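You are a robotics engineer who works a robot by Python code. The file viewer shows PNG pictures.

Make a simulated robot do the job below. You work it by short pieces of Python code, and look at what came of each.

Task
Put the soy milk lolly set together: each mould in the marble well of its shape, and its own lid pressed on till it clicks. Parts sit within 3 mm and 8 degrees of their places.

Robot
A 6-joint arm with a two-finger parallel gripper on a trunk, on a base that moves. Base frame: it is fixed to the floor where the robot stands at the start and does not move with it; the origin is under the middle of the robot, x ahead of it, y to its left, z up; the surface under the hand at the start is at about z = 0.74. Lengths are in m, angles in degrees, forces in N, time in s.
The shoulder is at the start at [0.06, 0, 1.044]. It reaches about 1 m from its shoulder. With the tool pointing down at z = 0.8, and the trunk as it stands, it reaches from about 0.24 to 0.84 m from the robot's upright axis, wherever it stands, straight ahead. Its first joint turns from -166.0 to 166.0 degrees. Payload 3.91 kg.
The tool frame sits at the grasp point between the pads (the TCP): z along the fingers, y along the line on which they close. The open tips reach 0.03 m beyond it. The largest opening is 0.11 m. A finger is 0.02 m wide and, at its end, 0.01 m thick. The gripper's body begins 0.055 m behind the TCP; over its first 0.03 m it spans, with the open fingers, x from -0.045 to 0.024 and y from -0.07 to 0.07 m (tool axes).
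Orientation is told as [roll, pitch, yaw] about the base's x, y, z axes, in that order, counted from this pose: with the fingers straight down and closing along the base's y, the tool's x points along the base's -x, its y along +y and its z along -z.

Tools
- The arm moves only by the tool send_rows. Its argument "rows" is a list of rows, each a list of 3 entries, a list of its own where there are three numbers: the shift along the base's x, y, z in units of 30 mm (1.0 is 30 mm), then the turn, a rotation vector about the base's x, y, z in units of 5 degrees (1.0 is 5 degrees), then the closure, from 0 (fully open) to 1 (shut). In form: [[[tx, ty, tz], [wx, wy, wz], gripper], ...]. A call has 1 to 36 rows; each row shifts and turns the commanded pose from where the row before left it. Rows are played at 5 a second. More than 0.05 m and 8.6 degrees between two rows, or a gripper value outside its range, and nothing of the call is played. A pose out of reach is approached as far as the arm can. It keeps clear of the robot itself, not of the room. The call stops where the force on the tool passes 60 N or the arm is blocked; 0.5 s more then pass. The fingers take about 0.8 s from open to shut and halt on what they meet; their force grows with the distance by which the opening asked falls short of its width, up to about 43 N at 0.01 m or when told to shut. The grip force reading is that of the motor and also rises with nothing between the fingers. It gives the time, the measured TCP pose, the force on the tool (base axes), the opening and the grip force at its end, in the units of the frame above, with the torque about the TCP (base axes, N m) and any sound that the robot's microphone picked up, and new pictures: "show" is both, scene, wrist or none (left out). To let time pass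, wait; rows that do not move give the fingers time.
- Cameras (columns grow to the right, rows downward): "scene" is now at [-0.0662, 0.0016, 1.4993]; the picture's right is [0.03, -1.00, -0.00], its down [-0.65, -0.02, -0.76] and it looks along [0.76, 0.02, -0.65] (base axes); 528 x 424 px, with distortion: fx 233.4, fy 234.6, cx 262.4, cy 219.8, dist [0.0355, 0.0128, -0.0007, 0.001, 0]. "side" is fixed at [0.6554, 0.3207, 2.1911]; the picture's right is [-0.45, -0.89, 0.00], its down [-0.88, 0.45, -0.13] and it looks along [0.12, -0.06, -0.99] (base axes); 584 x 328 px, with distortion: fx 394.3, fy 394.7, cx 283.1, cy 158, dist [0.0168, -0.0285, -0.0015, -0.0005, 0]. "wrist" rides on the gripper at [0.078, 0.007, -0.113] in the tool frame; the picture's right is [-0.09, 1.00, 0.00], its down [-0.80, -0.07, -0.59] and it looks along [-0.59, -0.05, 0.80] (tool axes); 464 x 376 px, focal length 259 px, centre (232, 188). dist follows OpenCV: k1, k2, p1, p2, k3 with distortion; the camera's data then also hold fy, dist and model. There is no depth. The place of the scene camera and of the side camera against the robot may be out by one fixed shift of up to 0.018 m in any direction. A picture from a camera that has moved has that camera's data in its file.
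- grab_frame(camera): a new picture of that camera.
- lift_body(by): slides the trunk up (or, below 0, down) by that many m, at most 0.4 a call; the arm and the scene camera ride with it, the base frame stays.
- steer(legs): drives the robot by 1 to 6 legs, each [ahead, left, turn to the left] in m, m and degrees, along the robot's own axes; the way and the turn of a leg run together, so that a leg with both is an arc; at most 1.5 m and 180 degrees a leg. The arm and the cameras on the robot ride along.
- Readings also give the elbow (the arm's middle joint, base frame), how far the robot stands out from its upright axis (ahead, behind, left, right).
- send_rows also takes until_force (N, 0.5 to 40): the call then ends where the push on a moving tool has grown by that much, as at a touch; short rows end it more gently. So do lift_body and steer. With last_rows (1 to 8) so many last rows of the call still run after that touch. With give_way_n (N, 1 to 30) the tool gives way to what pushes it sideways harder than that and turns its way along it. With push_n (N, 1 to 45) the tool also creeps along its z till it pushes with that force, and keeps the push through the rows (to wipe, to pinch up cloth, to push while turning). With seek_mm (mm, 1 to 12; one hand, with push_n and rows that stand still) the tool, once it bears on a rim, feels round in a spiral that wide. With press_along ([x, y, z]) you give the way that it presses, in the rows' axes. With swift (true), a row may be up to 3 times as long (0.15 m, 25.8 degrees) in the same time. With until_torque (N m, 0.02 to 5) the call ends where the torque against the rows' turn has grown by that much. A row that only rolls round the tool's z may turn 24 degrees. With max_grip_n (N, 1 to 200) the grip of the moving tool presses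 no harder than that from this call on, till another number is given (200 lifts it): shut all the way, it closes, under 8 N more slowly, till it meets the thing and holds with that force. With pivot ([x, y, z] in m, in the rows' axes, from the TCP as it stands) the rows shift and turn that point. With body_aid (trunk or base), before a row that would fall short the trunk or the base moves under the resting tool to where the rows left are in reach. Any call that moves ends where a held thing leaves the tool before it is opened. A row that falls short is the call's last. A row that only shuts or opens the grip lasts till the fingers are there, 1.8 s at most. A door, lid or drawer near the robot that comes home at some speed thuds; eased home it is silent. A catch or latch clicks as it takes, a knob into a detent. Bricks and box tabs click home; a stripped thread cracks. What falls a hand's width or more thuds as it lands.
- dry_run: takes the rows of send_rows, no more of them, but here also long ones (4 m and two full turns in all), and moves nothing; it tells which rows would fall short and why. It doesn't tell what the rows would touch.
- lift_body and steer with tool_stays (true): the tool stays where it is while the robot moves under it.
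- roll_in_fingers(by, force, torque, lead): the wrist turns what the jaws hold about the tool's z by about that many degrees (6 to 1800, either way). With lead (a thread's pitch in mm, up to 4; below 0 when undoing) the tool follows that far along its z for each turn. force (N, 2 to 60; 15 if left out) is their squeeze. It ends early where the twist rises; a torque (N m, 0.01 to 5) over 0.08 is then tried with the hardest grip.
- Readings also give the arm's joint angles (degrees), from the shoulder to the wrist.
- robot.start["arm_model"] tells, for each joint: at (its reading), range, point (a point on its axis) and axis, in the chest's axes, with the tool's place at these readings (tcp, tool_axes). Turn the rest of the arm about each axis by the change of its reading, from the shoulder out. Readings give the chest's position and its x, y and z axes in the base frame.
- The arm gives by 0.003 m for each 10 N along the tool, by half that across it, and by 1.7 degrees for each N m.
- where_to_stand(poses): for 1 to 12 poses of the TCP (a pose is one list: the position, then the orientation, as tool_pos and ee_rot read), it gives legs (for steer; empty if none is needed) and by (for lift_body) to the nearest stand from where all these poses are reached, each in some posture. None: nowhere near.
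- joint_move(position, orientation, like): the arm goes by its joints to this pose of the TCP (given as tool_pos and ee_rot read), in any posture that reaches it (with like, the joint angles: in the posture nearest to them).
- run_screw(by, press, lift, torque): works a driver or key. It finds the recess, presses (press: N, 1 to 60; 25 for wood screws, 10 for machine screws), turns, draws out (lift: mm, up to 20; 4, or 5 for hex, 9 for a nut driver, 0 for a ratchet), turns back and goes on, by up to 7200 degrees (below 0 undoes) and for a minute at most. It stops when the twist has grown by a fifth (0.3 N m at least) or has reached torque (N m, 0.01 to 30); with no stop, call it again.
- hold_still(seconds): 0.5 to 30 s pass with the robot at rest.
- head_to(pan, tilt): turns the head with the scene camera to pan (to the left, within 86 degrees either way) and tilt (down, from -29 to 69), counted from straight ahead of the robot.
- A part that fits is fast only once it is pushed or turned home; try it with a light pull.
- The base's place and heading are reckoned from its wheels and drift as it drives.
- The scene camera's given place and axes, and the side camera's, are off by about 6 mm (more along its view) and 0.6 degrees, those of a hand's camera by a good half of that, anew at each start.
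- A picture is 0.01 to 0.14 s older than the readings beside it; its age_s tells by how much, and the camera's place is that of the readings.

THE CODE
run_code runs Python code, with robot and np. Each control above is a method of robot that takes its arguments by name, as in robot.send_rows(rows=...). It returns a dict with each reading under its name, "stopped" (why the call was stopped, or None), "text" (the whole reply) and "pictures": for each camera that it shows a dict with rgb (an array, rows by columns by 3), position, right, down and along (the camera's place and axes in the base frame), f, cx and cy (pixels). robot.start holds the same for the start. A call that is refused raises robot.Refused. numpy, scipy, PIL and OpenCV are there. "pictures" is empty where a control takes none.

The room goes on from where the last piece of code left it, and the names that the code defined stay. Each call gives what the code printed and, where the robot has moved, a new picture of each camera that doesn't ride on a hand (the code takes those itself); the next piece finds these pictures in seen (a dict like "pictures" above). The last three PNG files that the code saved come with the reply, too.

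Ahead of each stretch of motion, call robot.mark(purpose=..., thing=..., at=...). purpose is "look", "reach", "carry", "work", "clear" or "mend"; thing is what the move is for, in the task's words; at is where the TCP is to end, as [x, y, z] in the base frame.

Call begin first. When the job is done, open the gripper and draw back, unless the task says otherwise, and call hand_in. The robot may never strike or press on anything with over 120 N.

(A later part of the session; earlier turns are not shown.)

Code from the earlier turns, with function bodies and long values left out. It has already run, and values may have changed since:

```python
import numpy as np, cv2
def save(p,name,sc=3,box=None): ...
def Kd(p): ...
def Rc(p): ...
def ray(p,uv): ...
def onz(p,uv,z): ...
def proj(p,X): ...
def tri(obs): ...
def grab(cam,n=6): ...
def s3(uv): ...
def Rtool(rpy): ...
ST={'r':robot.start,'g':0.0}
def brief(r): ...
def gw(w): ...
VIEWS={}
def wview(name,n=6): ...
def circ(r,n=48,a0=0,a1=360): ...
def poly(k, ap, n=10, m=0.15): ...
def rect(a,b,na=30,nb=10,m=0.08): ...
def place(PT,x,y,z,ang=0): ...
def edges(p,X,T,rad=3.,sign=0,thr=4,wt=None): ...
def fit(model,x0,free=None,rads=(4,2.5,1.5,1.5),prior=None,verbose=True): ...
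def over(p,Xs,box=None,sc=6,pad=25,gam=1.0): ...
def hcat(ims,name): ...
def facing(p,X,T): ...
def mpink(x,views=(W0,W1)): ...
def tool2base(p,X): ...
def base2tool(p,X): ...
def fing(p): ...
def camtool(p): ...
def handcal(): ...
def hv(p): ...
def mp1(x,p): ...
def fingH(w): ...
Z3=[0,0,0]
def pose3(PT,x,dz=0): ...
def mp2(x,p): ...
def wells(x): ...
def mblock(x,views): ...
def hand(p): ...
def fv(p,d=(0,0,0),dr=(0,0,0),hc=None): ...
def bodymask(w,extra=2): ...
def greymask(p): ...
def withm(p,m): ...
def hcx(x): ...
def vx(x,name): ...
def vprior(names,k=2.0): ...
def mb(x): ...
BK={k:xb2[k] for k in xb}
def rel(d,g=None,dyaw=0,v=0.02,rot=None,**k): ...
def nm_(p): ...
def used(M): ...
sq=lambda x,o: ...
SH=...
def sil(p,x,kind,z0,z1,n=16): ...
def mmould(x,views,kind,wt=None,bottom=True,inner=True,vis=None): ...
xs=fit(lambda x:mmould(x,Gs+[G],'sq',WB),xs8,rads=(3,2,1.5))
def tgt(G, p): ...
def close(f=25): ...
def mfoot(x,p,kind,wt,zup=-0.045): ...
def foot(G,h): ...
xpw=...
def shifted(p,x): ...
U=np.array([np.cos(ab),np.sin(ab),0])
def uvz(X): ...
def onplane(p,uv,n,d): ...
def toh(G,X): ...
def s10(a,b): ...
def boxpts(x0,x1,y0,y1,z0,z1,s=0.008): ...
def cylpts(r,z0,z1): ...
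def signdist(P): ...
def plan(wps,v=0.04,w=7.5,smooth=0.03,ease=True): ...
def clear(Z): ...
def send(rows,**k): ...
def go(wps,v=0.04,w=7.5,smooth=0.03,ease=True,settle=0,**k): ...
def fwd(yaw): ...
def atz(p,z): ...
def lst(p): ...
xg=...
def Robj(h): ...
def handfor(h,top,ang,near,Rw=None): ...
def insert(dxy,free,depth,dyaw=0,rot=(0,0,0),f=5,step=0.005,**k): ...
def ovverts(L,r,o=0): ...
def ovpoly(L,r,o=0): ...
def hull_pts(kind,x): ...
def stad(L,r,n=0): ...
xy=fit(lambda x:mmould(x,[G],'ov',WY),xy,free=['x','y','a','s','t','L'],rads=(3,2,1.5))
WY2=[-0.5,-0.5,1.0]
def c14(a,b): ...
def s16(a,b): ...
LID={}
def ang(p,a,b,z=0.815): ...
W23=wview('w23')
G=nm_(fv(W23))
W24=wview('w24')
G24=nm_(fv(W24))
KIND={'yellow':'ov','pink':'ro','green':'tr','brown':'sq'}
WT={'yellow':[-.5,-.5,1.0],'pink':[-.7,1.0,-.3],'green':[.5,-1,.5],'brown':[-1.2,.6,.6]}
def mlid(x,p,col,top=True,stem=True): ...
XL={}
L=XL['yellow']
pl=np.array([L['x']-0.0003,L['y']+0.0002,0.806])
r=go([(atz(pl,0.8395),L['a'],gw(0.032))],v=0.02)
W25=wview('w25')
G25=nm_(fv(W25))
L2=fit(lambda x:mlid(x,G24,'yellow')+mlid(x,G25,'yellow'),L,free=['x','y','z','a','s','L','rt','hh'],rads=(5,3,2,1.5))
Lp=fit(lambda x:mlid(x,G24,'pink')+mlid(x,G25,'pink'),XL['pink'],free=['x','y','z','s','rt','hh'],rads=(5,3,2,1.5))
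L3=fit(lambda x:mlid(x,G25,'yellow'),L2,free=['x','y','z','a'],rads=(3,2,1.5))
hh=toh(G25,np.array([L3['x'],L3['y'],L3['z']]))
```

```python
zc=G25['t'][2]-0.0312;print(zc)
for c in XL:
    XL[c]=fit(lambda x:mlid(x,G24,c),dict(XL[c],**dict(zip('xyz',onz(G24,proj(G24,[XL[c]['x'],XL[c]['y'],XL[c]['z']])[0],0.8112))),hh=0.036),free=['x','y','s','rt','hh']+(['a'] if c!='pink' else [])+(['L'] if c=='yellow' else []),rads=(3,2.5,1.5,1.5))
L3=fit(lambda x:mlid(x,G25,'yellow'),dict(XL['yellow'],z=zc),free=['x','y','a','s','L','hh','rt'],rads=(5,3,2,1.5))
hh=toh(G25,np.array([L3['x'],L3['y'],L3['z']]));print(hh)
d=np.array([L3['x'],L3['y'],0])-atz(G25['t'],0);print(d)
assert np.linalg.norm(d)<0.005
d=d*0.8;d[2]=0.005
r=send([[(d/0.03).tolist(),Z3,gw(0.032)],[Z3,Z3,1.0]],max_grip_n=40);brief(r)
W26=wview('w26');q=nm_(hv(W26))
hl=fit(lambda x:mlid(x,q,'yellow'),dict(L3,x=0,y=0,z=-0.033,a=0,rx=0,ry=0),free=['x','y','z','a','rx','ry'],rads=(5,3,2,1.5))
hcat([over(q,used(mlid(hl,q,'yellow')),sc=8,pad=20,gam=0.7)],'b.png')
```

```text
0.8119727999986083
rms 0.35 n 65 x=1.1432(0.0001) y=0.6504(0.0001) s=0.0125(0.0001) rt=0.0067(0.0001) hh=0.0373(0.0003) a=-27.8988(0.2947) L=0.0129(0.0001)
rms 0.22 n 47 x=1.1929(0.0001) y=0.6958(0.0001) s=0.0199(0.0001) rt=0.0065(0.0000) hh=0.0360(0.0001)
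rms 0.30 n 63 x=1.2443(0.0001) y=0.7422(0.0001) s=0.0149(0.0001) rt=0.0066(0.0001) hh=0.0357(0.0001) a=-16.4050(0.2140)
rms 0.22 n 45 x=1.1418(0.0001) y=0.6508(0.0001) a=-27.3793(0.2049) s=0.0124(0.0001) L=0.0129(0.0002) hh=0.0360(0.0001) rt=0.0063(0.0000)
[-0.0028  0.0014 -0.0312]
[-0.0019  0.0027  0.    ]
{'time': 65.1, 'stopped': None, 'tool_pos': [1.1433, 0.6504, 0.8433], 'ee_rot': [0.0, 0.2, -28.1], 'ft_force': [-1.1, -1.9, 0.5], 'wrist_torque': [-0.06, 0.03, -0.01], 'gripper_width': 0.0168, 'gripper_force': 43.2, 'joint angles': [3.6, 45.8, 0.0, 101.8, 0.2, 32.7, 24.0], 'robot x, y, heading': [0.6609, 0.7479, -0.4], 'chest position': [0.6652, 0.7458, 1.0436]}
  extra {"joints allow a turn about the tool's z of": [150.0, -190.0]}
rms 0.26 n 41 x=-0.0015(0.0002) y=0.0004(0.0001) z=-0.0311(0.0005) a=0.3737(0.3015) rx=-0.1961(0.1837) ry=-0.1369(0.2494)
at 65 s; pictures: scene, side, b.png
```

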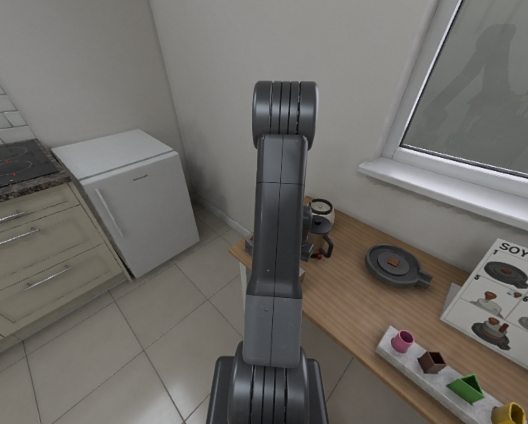

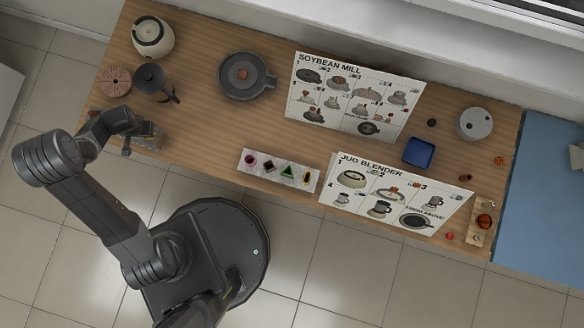

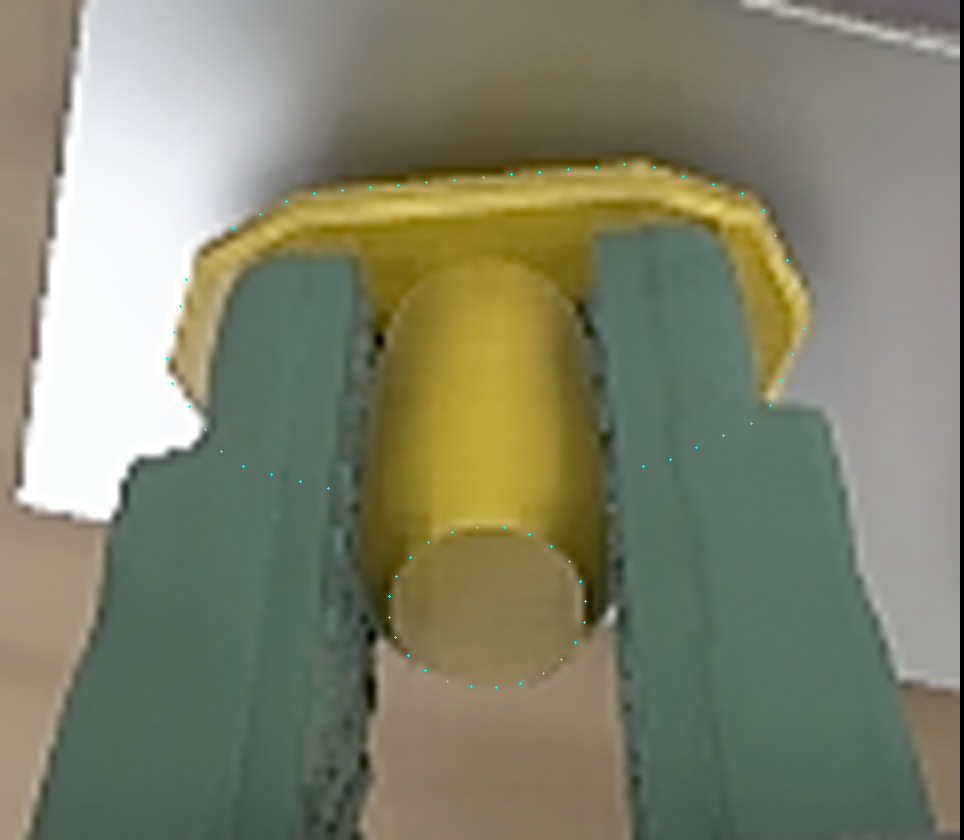

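```python
MY=np.array([0.7543,0.2110,0.8325])
robot.mark(purpose='carry',thing='yellow lid',at=lst(atz(MY,0.867)))
r=go([(atz(ST['cp'],0.945),ST['cr'][2],1.0)],v=0.015)
W27=wview('w27');q=nm_(hv(W27));save(W27,'a.png',3)
hl2=fit(lambda x:mlid(x,q,'yellow'),hl,free=['x','y','z','a','rx','ry'],rads=(5,3,2,1.5))
hcat([over(q,used(mlid(hl2,q,'yellow'))+[np.array([[hl2['x'],hl2['y'],hl2['z']-d] for d in(0.04,0.05,0.06,0.07)])],sc=8,pad=20,gam=0.7)],'b.png')
```

```text
clearance [0.568 0.431] rows 8
{'time': 67.0, 'stopped': None, 'tool_pos': [1.1431, 0.6501, 0.9466], 'ee_rot': [0.0, 0.2, -28.1], 'ft_force': [0.4, 0.5, 0.7], 'wrist_torque': [0.01, 0.03, 0.03], 'gripper_width': 0.0168, 'gripper_force': 42.7, 'joint angles': [3.6, 33.1, 0.0, 99.4, 0.2, 47.6, 24.0], 'robot x, y, heading': [0.6609, 0.7479, -0.4], 'chest position': [0.6649, 0.746, 1.0436]}
  extra {"joints allow a turn about the tool's z of": [140.0, -190.0]}
  cmd [1.1435 0.6515 0.945 ] [  0.       0.     -27.9427] err [-0.0004 -0.0014  0.0016]
rms 0.24 n 41 x=-0.0015(0.0002) y=0.0006(0.0001) z=-0.0311(0.0004) a=0.0781(0.2516) rx=-0.0124(0.1572) ry=-0.0033(0.2188)
at 67 s; pictures: scene, side, a.png, b.png
```

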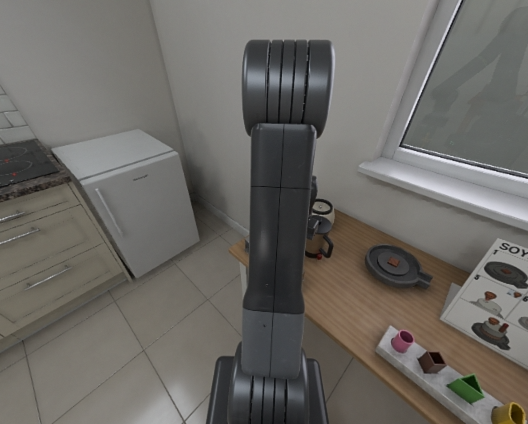

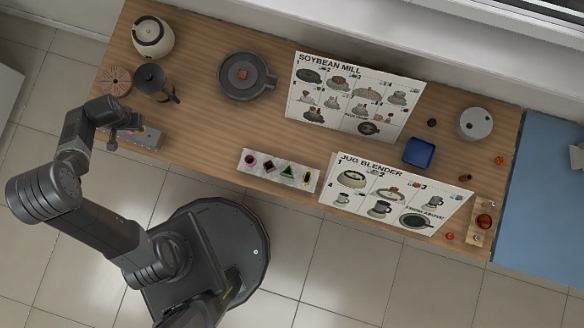

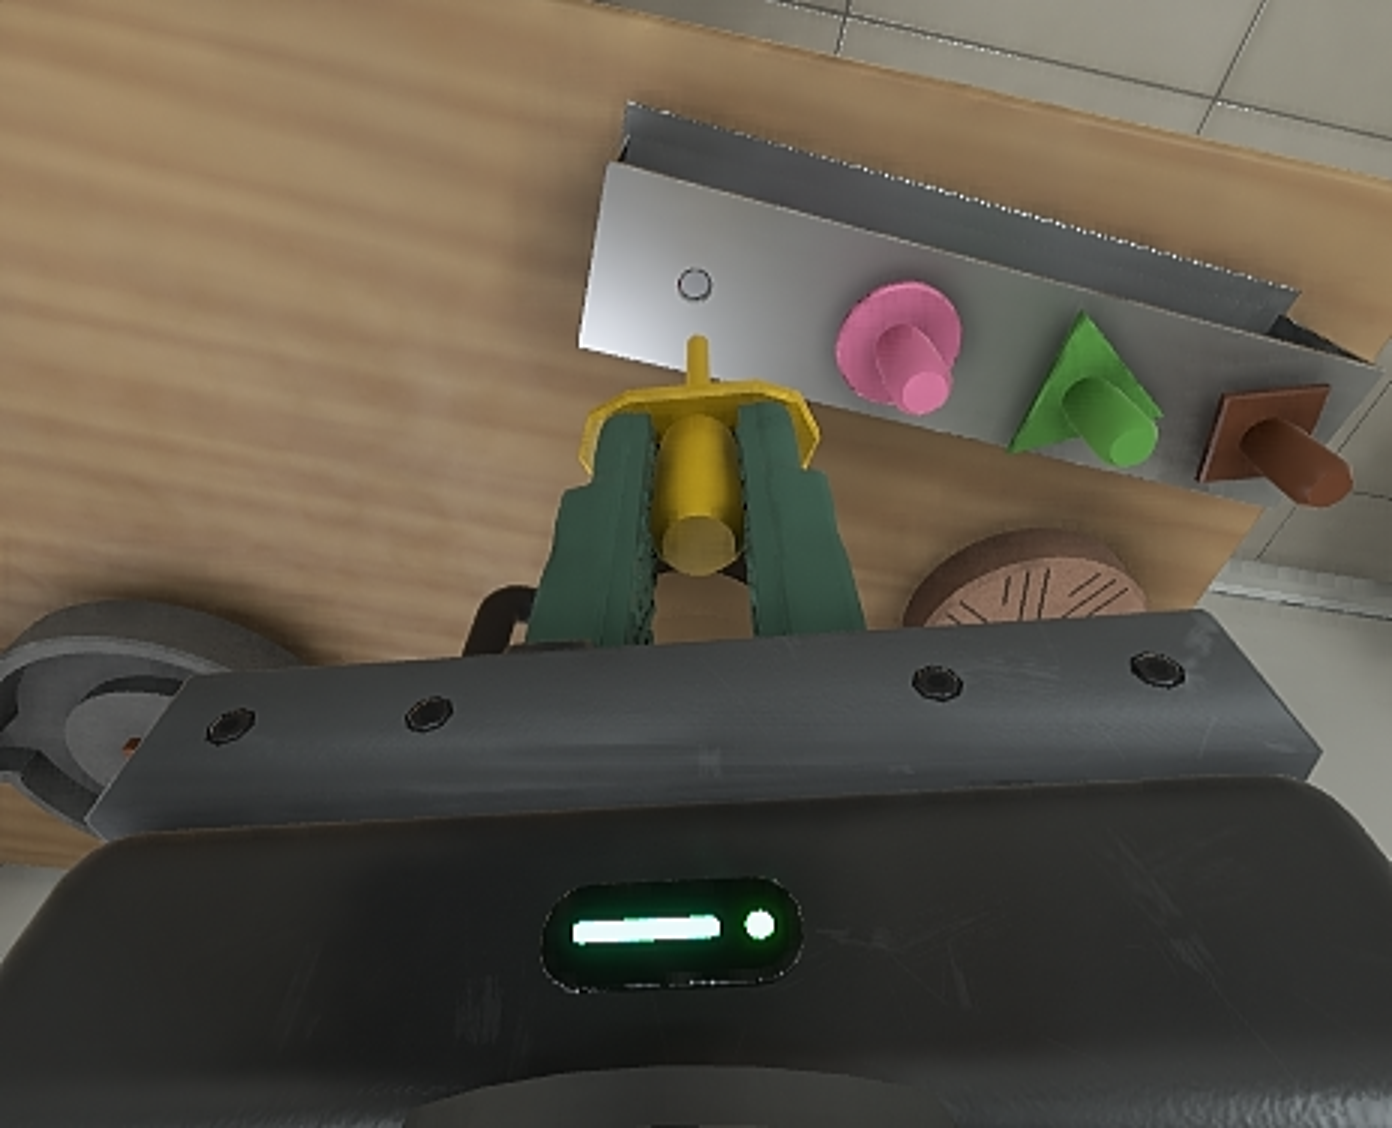

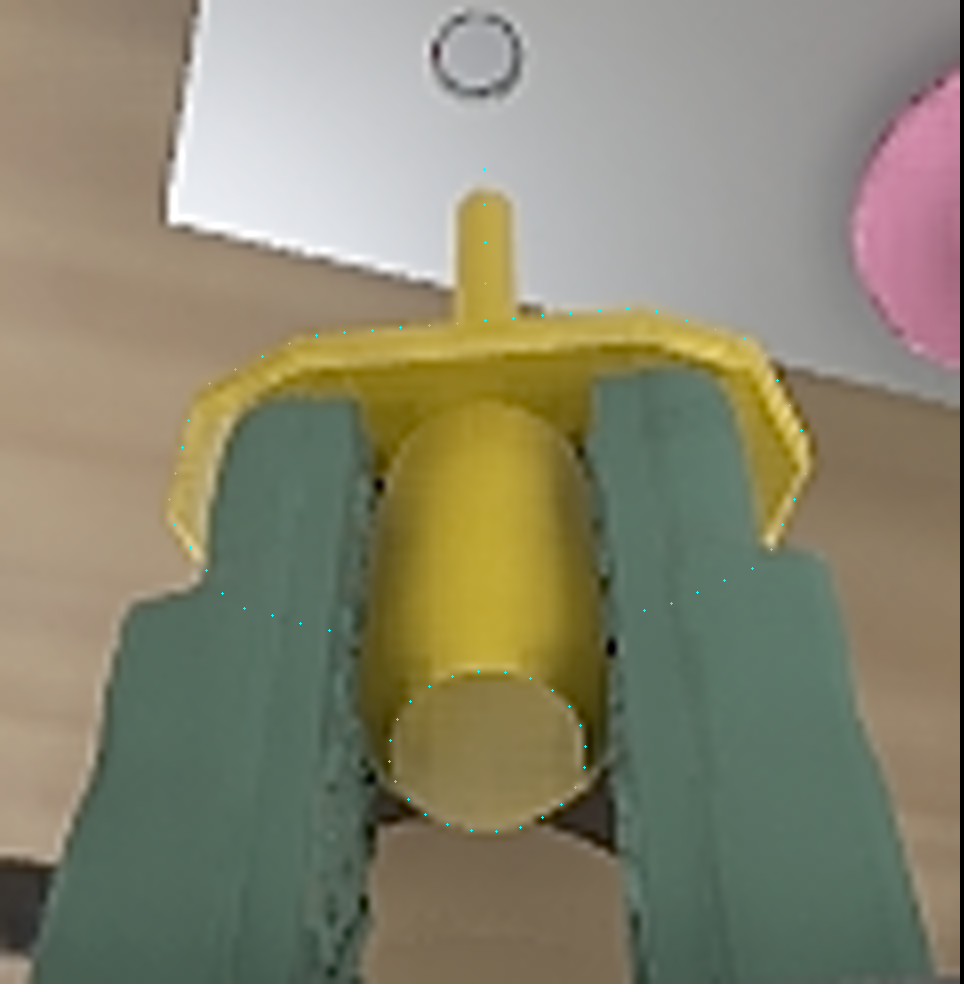

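```python
G27=nm_(fv(W27))
P=onz(G27,s3((1268,436)),0.8115)
XL['brown']=fit(lambda x:mlid(x,G27,'brown',top=False),dict(XL['green'],x=P[0],y=P[1],z=0.8115,a=-27,s=0.0169),free=['x','y','a','s'],rads=(5,3,2,1.5))
for c in('pink','green'): fit(lambda x:mlid(x,G27,c),XL[c],free=['x','y','s']+(['a'] if c!='pink' else []),rads=(4,3,2,1.5))
hl=dict(hl2,rx=0,ry=0,a=0.2)
t,e=handfor(hl,atz(MY,0.903),BK['ab']+180,-133);print(t,e)
r=go([(atz(t+0.06*U,0.95),e[2]+3,1.0),(atz(t,0.948),e[2],1.0),(t,e[2],1.0)],v=0.04,smooth=0.02,settle=2)
W28=wview('w28');save(W28,'a.png',3)
```

```text
rms 0.60 n 38 x=1.2952(0.0003) y=0.7937(0.0003) a=-24.9364(1.2155) s=0.0164(0.0002)
rms 0.20 n 63 x=1.1937(0.0000) y=0.6977(0.0000) s=0.0202(0.0000)
rms 0.30 n 61 x=1.2454(0.0001) y=0.7441(0.0001) s=0.0151(0.0001) a=-16.5159(0.2303)
[0.7528 0.2103 0.9341] [   0.        0.     -133.7671]
clearance [0.013 0.212] rows 17
{'time': 71.7, 'stopped': None, 'tool_pos': [0.753, 0.2101, 0.9344], 'ee_rot': [0.3, 0.2, -133.7], 'ft_force': [0.2, 0.1, 0.2], 'wrist_torque': [-0.02, 0.01, 0.01], 'gripper_width': 0.0168, 'gripper_force': 42.9, 'joint angles': [79.7, 43.9, 0.0, 80.9, 0.4, 54.9, 53.5], 'robot x, y, heading': [0.6609, 0.7479, -0.4], 'chest position': [0.6634, 0.7425, 1.0445]}
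  extra {'mean force': [0.02, -0.14, -0.07], "joints allow a turn about the tool's z of": [110.0, -220.0]}
  cmd [0.7528 0.2103 0.9341] [   0.        0.     -133.7671] err [ 0.0002 -0.0002  0.0003]
at 72 s; pictures: scene, side, a.png
```

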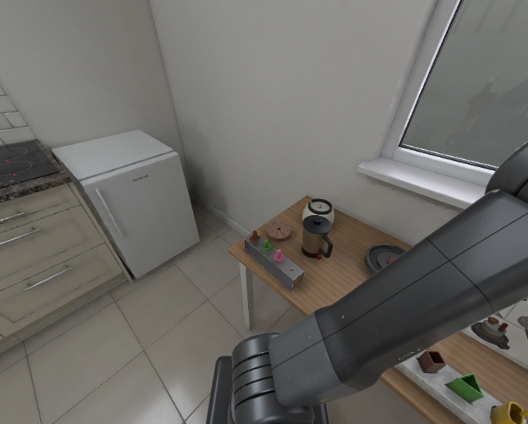

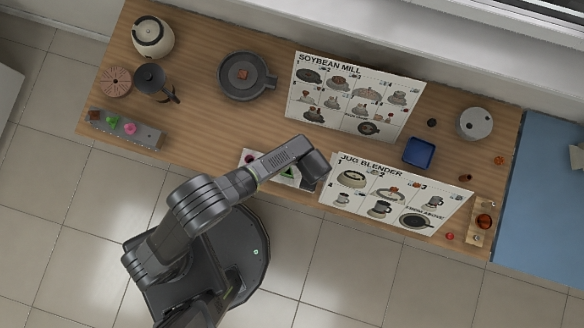

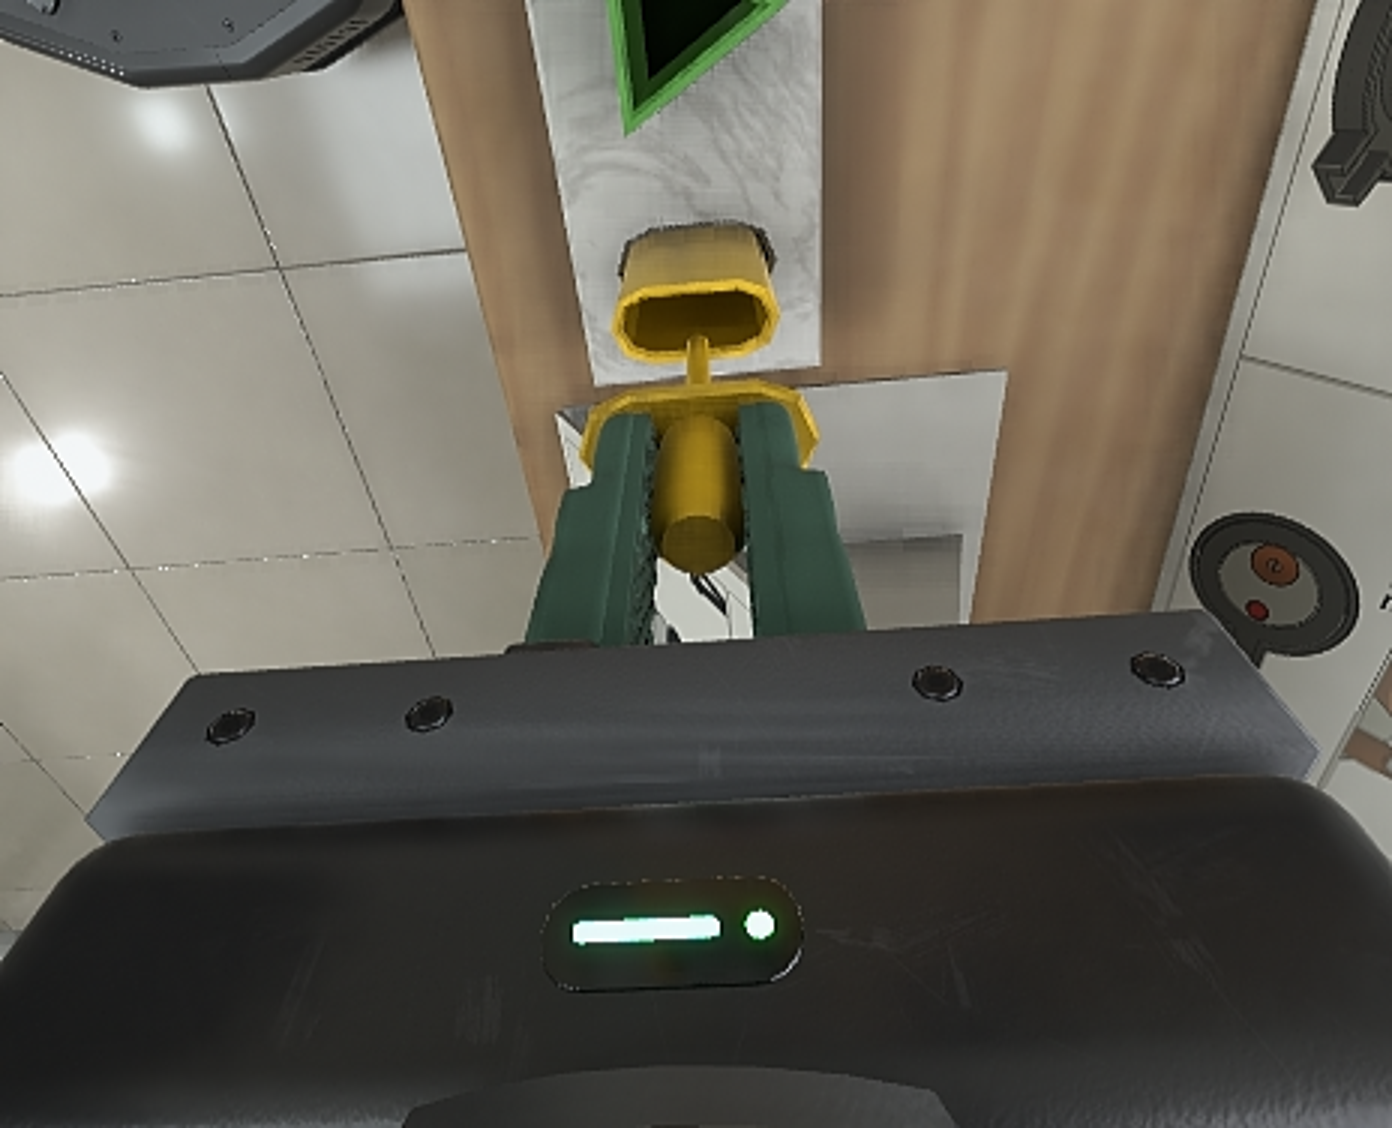

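```python
def lidmask(W,h,col):
    q=hv(W);m=bodymask(W['gw']).astype(np.uint8)
    X=np.r_[pose3(SH[KIND[col]](h,0.002),h)[0],pose3(SH[KIND[col]](h,0.002),h,-h['th'])[0]]
    cv2.fillConvexPoly(m,cv2.convexHull(proj(q,X).round().astype(np.int32)),1)
    X=np.r_[pose3(circ(0.005),h)[0],pose3(circ(0.005),h,-0.06)[0]]
    cv2.fillConvexPoly(m,cv2.convexHull(proj(q,X).round().astype(np.int32)),1)
    return m>0
MO={'yellow':dict(xy,x=0.7543,y=0.211,z=0.8325,a=BK['ab']),'green':dict(xg,x=0.8035,y=0.2622,z=0.8325,a=BK['ab']+90),'brown':dict(xs,x=0.8522,y=0.3125,z=0.8325,a=BK['ab']+45,h=0.083),'pink':dict(xpw,z=0.8325,a=0)}
def hover(name,col,h,png='b.png',refit=True):
    W=VIEWS[name];G=fv(W);q=nm_(hv(W))
    ang=['a'] if col!='pink' else []
    h2=fit(lambda x:mlid(x,q,col),h,free=['x','y','rx','ry']+ang,rads=(3,2,1.5))
    Gm=withm(G,lidmask(W,h,col))
    m=fit(lambda x:mmould(x,[Gm],KIND[col],WT[col],bottom=False,vis=0.05),MO[col],free=['x','y']+ang,rads=(4,3,2,1.5))
    c=G['t']+G['Rh']@np.array([h['x'],h['y'],h['z']-0.008]);Rw=G['Rh']@Robj(h)
    per={'yellow':180,'green':120,'brown':90,'pink':1e-3}[col]
    da=(m['a']-np.degrees(np.arctan2(Rw[1,0],Rw[0,0]))+per/2)%per-per/2
    d=np.array([m['x'],m['y']])-c[:2]
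    print('offset',d,'dyaw',round(da,2),'lid axis',np.degrees(Rw[:2,2]).round(2),'t',G['t'],'cmd',ST['cp'])
    hcat([over(G,used(mmould(m,[G],KIND[col],bottom=False,vis=0.05))+[X@G['Rh'].T+G['t'] for X in used(mlid(h,q,col))],sc=7,pad=12,gam=0.7)],png)
    return d,da,m,h2
d,da,m,h2=hover('w28','yellow',hl)
assert np.linalg.norm(d)<0.003
r=go([(atz(ST['cp']+np.r_[d,0],0.922),ST['cr'][2]+da,1.0,-0.15,-0.15),(atz(ST['cp']+np.r_[d,0],0.884),ST['cr'][2]+da,1.0,-0.15,-0.15)],v=0.015,smooth=0.005,settle=1)
W29=wview('w29');d,da,m,h2=hover('w29','yellow',hl,'c.png')
```

```text
rms 0.26 n 38 x=-0.0016(0.0000) y=0.0005(0.0001) rx=-0.0292(0.1687) ry=0.0775(0.1221) a=-0.0256(0.2639)
rms 0.33 n 74 x=0.7553(0.0001) y=0.2114(0.0001) a=45.7331(0.3368)
offset [0.0004 0.0009] dyaw -0.82 lid axis [-0.41  0.08] t [0.7532 0.2099 0.9351] cmd [0.7528 0.2103 0.9341]
clearance [0.013 0.187] rows 5
{'time': 73.0, 'stopped': None, 'tool_pos': [0.753, 0.2086, 0.8844], 'ee_rot': [0.0, 0.2, -134.5], 'ft_force': [0.3, -0.5, -0.4], 'wrist_torque': [0.01, 0.01, 0.05], 'gripper_width': 0.0168, 'gripper_force': 43.3, 'joint angles': [79.5, 48.8, 0.0, 82.2, 0.1, 49.0, 54.8], 'robot x, y, heading': [0.6609, 0.7479, -0.4], 'chest position': [0.6635, 0.7423, 1.0445]}
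  extra {"joints allow a turn about the tool's z of": [110.0, -220.0]}
  cmd [0.7532 0.2112 0.884 ] [  -0.15     -0.15   -134.5854] err [-0.0002 -0.0026  0.0004]
rms 0.29 n 39 x=-0.0016(0.0001) y=0.0004(0.0001) rx=-0.2390(0.1941) ry=0.0187(0.1340) a=0.1928(0.3632)
rms 0.22 n 43 x=0.7548(0.0000) y=0.2109(0.0001) a=44.9193(0.2935)
offset [-0.0006  0.0006] dyaw -0.74 lid axis [-0.11 -0.13] t [0.7539 0.2095 0.8852] cmd [0.7532 0.2112 0.884 ]
at 73 s; pictures: scene, side, b.png, c.png
```

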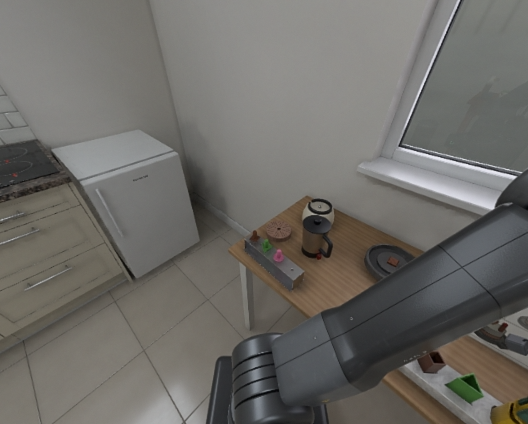

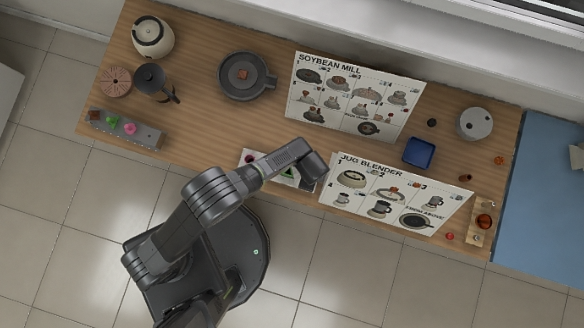

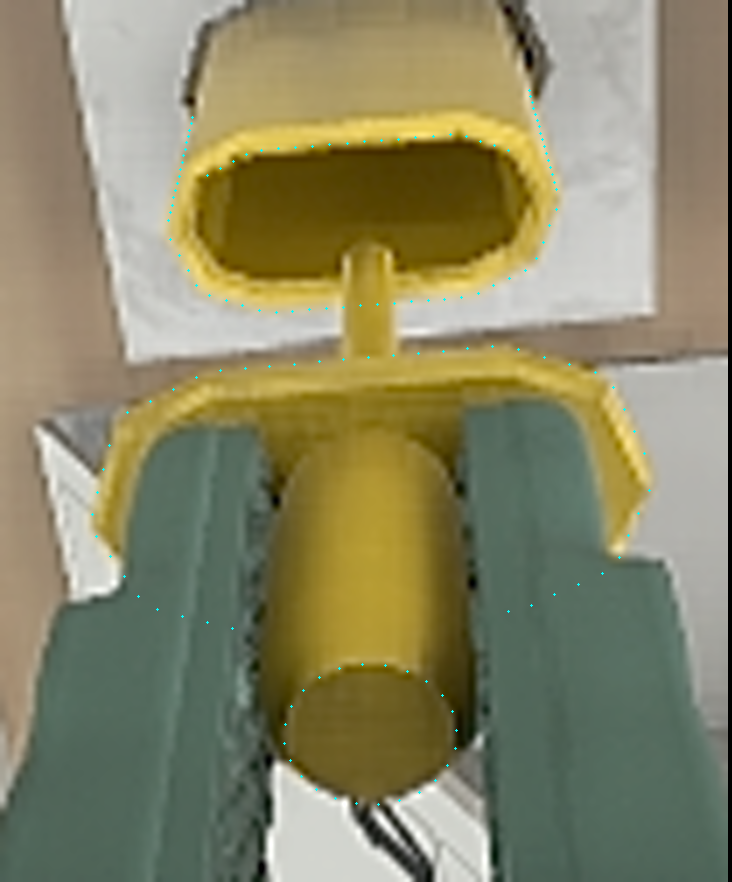

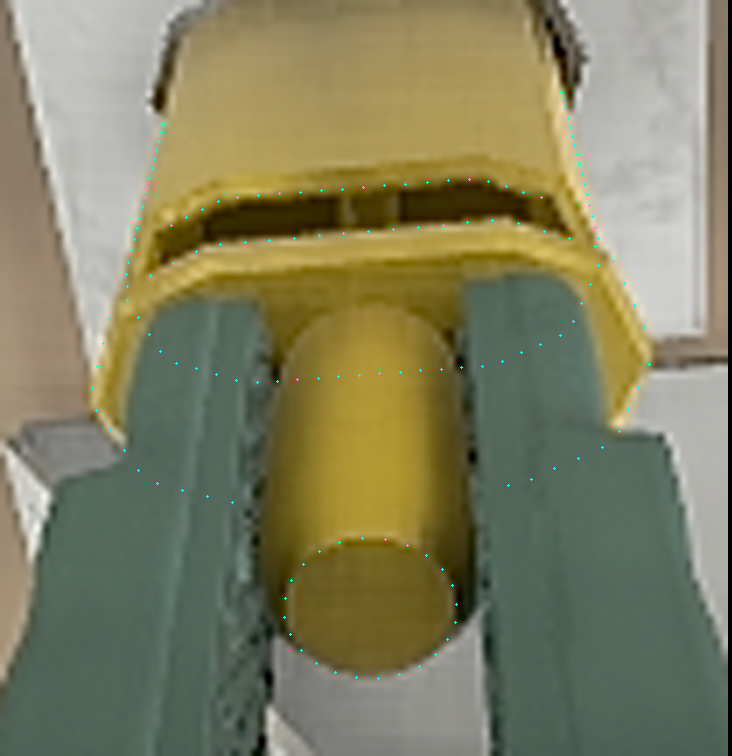

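```python
r=insert([-0.0005,0.0005],0.004,0.020,dyaw=-0.3,f=6,step=0.003)
print(r['text'][-400:])
W30=wview('w30');save(W30,'a.png',5,(150,80,320,220));print(fv(W30)['t'])
```

```text
{'time': 74.8, 'stopped': "stopped in row 6: the force on the tool changed by as much as was asked; the commanded pose now lies on the row's line, as far along as the tool got", 'tool_pos': [0.7539, 0.2123, 0.8724], 'ee_rot': [0.2, 0.5, -135.1], 'ft_force': [2.3, 0.7, -0.7], 'wrist_torque': [0.06, -0.21, 0.03], 'gripper_width': 0.0168, 'gripper_force': 43.1, 'joint angles': [79.6, 49.9, 0.0, 82.6, 0.6, 47.5, 54.8], 'robot x, y, heading': [0.6609, 0.7479, -0.4], 'chest position': [0.6637, 0.7424, 1.0445]}
  extra {"joints allow a turn about the tool's z of": [110.0, -220.0], 'heard': 'snap', 'stopped in row 6': "the force on the tool changed by as much as was asked; the commanded pose now lies on the row's line, as far along as the tool got"}
  err [0.0012 0.0006 0.    ]
.459, 0.081]
robot x, y, heading: [0.6609, 0.7479, -0.4]
stands out: [0.28, 0.28, 0.28, 0.589]
chest position: [0.6637, 0.7424, 1.0445]
chest axes: [[1.0, -0.0056, 0.0], [0.0056, 1.0, 0.002], [0.0, -0.002, 1.0]]
head pan, tilt: [1.6, 40.3]
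heard: snap
stopped in row 6: the force on the tool changed by as much as was asked; the commanded pose now lies on the row's line, as far along as the tool got
[0.754  0.2118 0.8721]
at 75 s; pictures: scene, side, a.png
```

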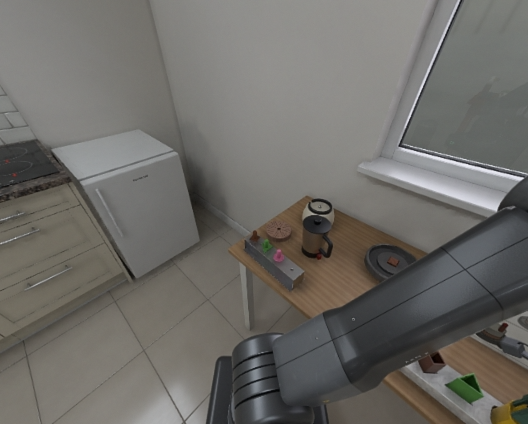

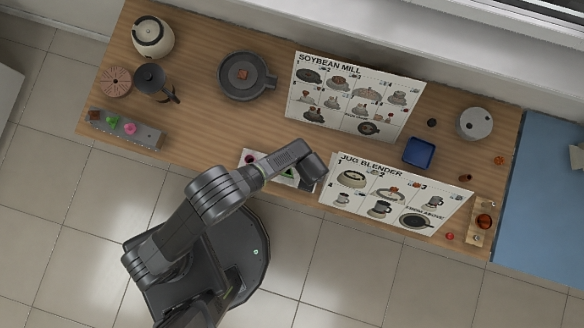

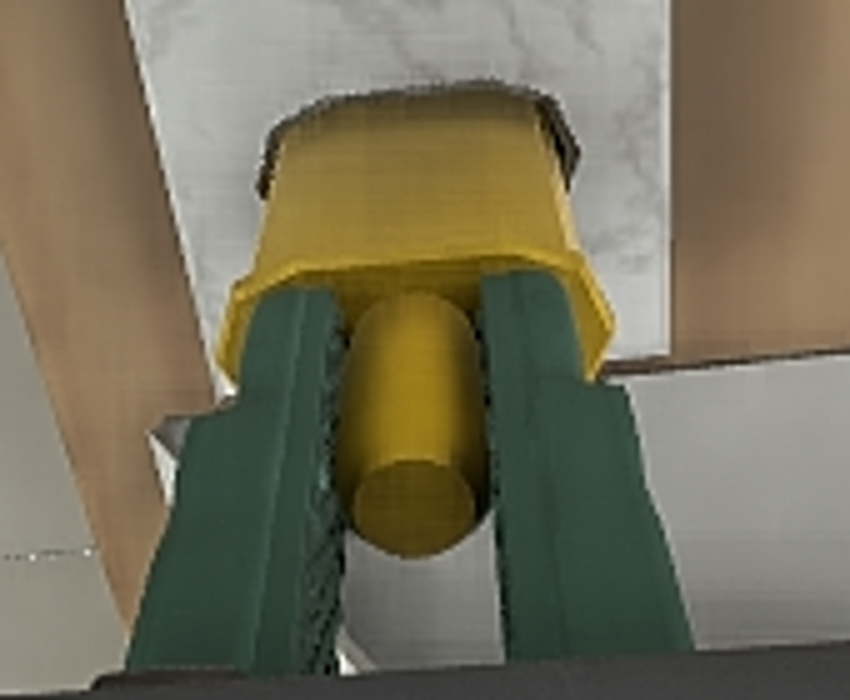

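```python
robot.mark(purpose='work',thing='yellow lid',at=lst(atz(ST['cp'],0.8665)))
r=send([[Z3,Z3,1.0]]*4,push_n=20);brief(r);print(r['text'][-300:])
W31=wview('w31');save(W31,'a.png',5,(150,80,320,220));print(fv(W31)['t'])
for W in(W30,W31):
    q=nm_(hv(W));h2=fit(lambda x:mlid(x,q,'yellow'),hl,free=['x','y','z','a'],rads=(3,2,1.5))
```

```text
{'time': 75.8, 'stopped': None, 'tool_pos': [0.7533, 0.211, 0.871], 'ee_rot': [0.2, 0.5, -135.0], 'ft_force': [2.9, 2.8, 18.8], 'wrist_torque': [0.22, -0.18, 0.02], 'gripper_width': 0.0168, 'gripper_force': 42.7, 'joint angles': [79.6, 50.3, 0.0, 82.2, 0.6, 47.5, 54.6], 'robot x, y, heading': [0.6609, 0.7479, -0.4], 'chest position': [0.664, 0.7436, 1.0444]}
  extra {'mean force': [3.27, 1.43, 16.54], "joints allow a turn about the tool's z of": [110.0, -220.0]}
 of: [110.0, -220.0]
trunk travel left (down, up): [-0.459, 0.081]
robot x, y, heading: [0.6609, 0.7479, -0.4]
stands out: [0.28, 0.28, 0.28, 0.59]
chest position: [0.664, 0.7436, 1.0444]
chest axes: [[1.0, -0.0057, 0.0001], [0.0057, 1.0, 0.0006], [-0.0001, -0.0006, 1.0]]
head pan, tilt: [1.6, 40.3]
[0.7538 0.2114 0.8709]
rms 0.40 n 38 x=0.0005(0.0002) y=0.0007(0.0001) z=-0.0340(0.0004) a=0.4412(0.5738)
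rms 0.41 n 39 x=0.0003(0.0002) y=0.0008(0.0001) z=-0.0335(0.0004) a=0.5549(0.5715)
at 76 s; pictures: scene, side, a.png
```

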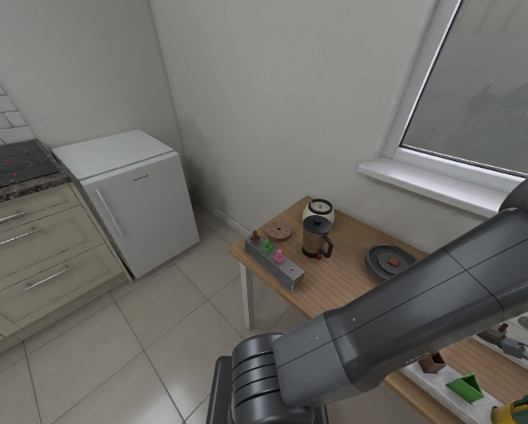

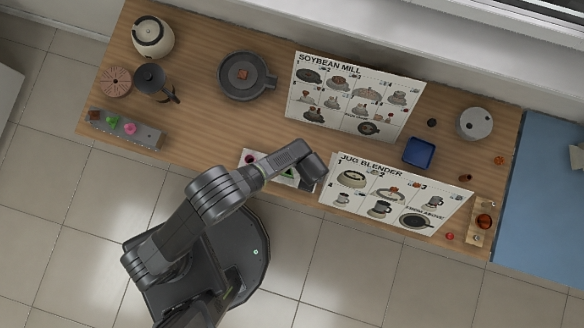

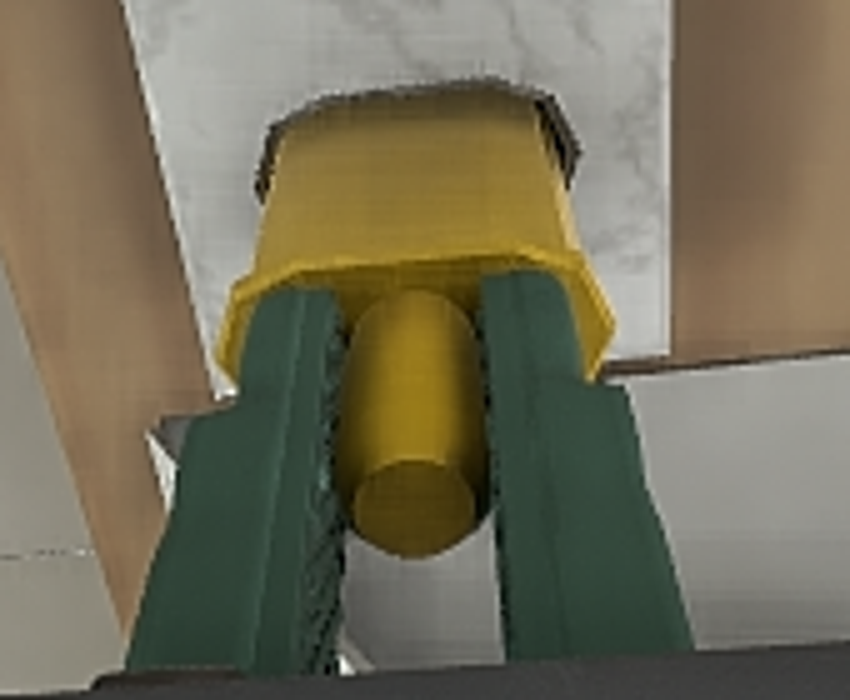

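```python
r=send([[[0.0001/0.03,0.0001/0.03,0.004/0.03],Z3,1.0]]*3);brief(r)
W32=wview('w32');save(W32,'a.png',5,(150,80,320,220));print(fv(W32)['t'])
C3=grab('scene',8);save(C3,'b.png',14,(470,380,528,424))
# plate thickness and height of the lids in the rack
def mlid2(x,p,col):
    M=mlid(x,p,col,top=False);X,T=pose3(SH[KIND[col]](x,0),x)
    M.append((p,X,T,dict(use=facing(p,X,T)>0.6,thr=2,rad=1.2)));return M
for Gx in(G24,G25,G27):
    x=fit(lambda x:mlid2(x,Gx,'green'),dict(XL['green'],z=0.8092,x=XL['green']['x']+0.002,y=XL['green']['y']+0.001,th=0.0035),free=['x','y','a','s','th'],rads=(3,2,1.5,1.5))
hcat([over(G24,used(mlid2(x,G24,'green')),sc=10,pad=10,gam=0.7),over(G27,used(mlid(XL['brown'],G27,'brown')),sc=10,pad=10,gam=0.7)],'c.png')
```

```text
{'time': 76.9, 'stopped': None, 'tool_pos': [0.7539, 0.2117, 0.876], 'ee_rot': [0.3, 0.5, -135.1], 'ft_force': [2.5, 0.4, -2.0], 'wrist_torque': [0.05, -0.27, 0.03], 'gripper_width': 0.0168, 'gripper_force': 43.2, 'joint angles': [79.7, 49.6, 0.0, 82.5, 0.8, 47.8, 54.6], 'robot x, y, heading': [0.6609, 0.7479, -0.4], 'chest position': [0.6644, 0.7427, 1.0434]}
  extra {"joints allow a turn about the tool's z of": [110.0, -220.0]}
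[0.7542 0.2115 0.8756]
code5:62: RuntimeWarning: invalid value encountered in sqrt
  sd=np.sqrt(np.diag(np.linalg.pinv(so.jac.T@so.jac,rcond=1e-18)))*rms
rms 0.00 n 3 x=1.9061(nan) y=1.9240(nan) a=160.0568(0.0000) s=-0.7856(nan) th=0.6834(nan)
numpy/_core/fromnumeric.py:3860: RuntimeWarning: Mean of empty slice.
  return _methods._mean(a, axis=axis, dtype=dtype,
numpy/_core/_methods.py:144: RuntimeWarning: invalid value encountered in scalar divide
  ret = ret.dtype.type(ret / rcount)
rms nan n 0 x=1.1334(nan) y=0.7012(nan) a=-195.6899(nan) s=0.0947(nan) th=0.0019(nan)
rms 0.20 n 54 x=1.2462(0.0001) y=0.7442(0.0000) a=-16.5337(0.1339) s=0.0154(0.0000) th=0.0016(0.0002)
at 77 s; pictures: scene, side, a.png, b.png, c.png
```

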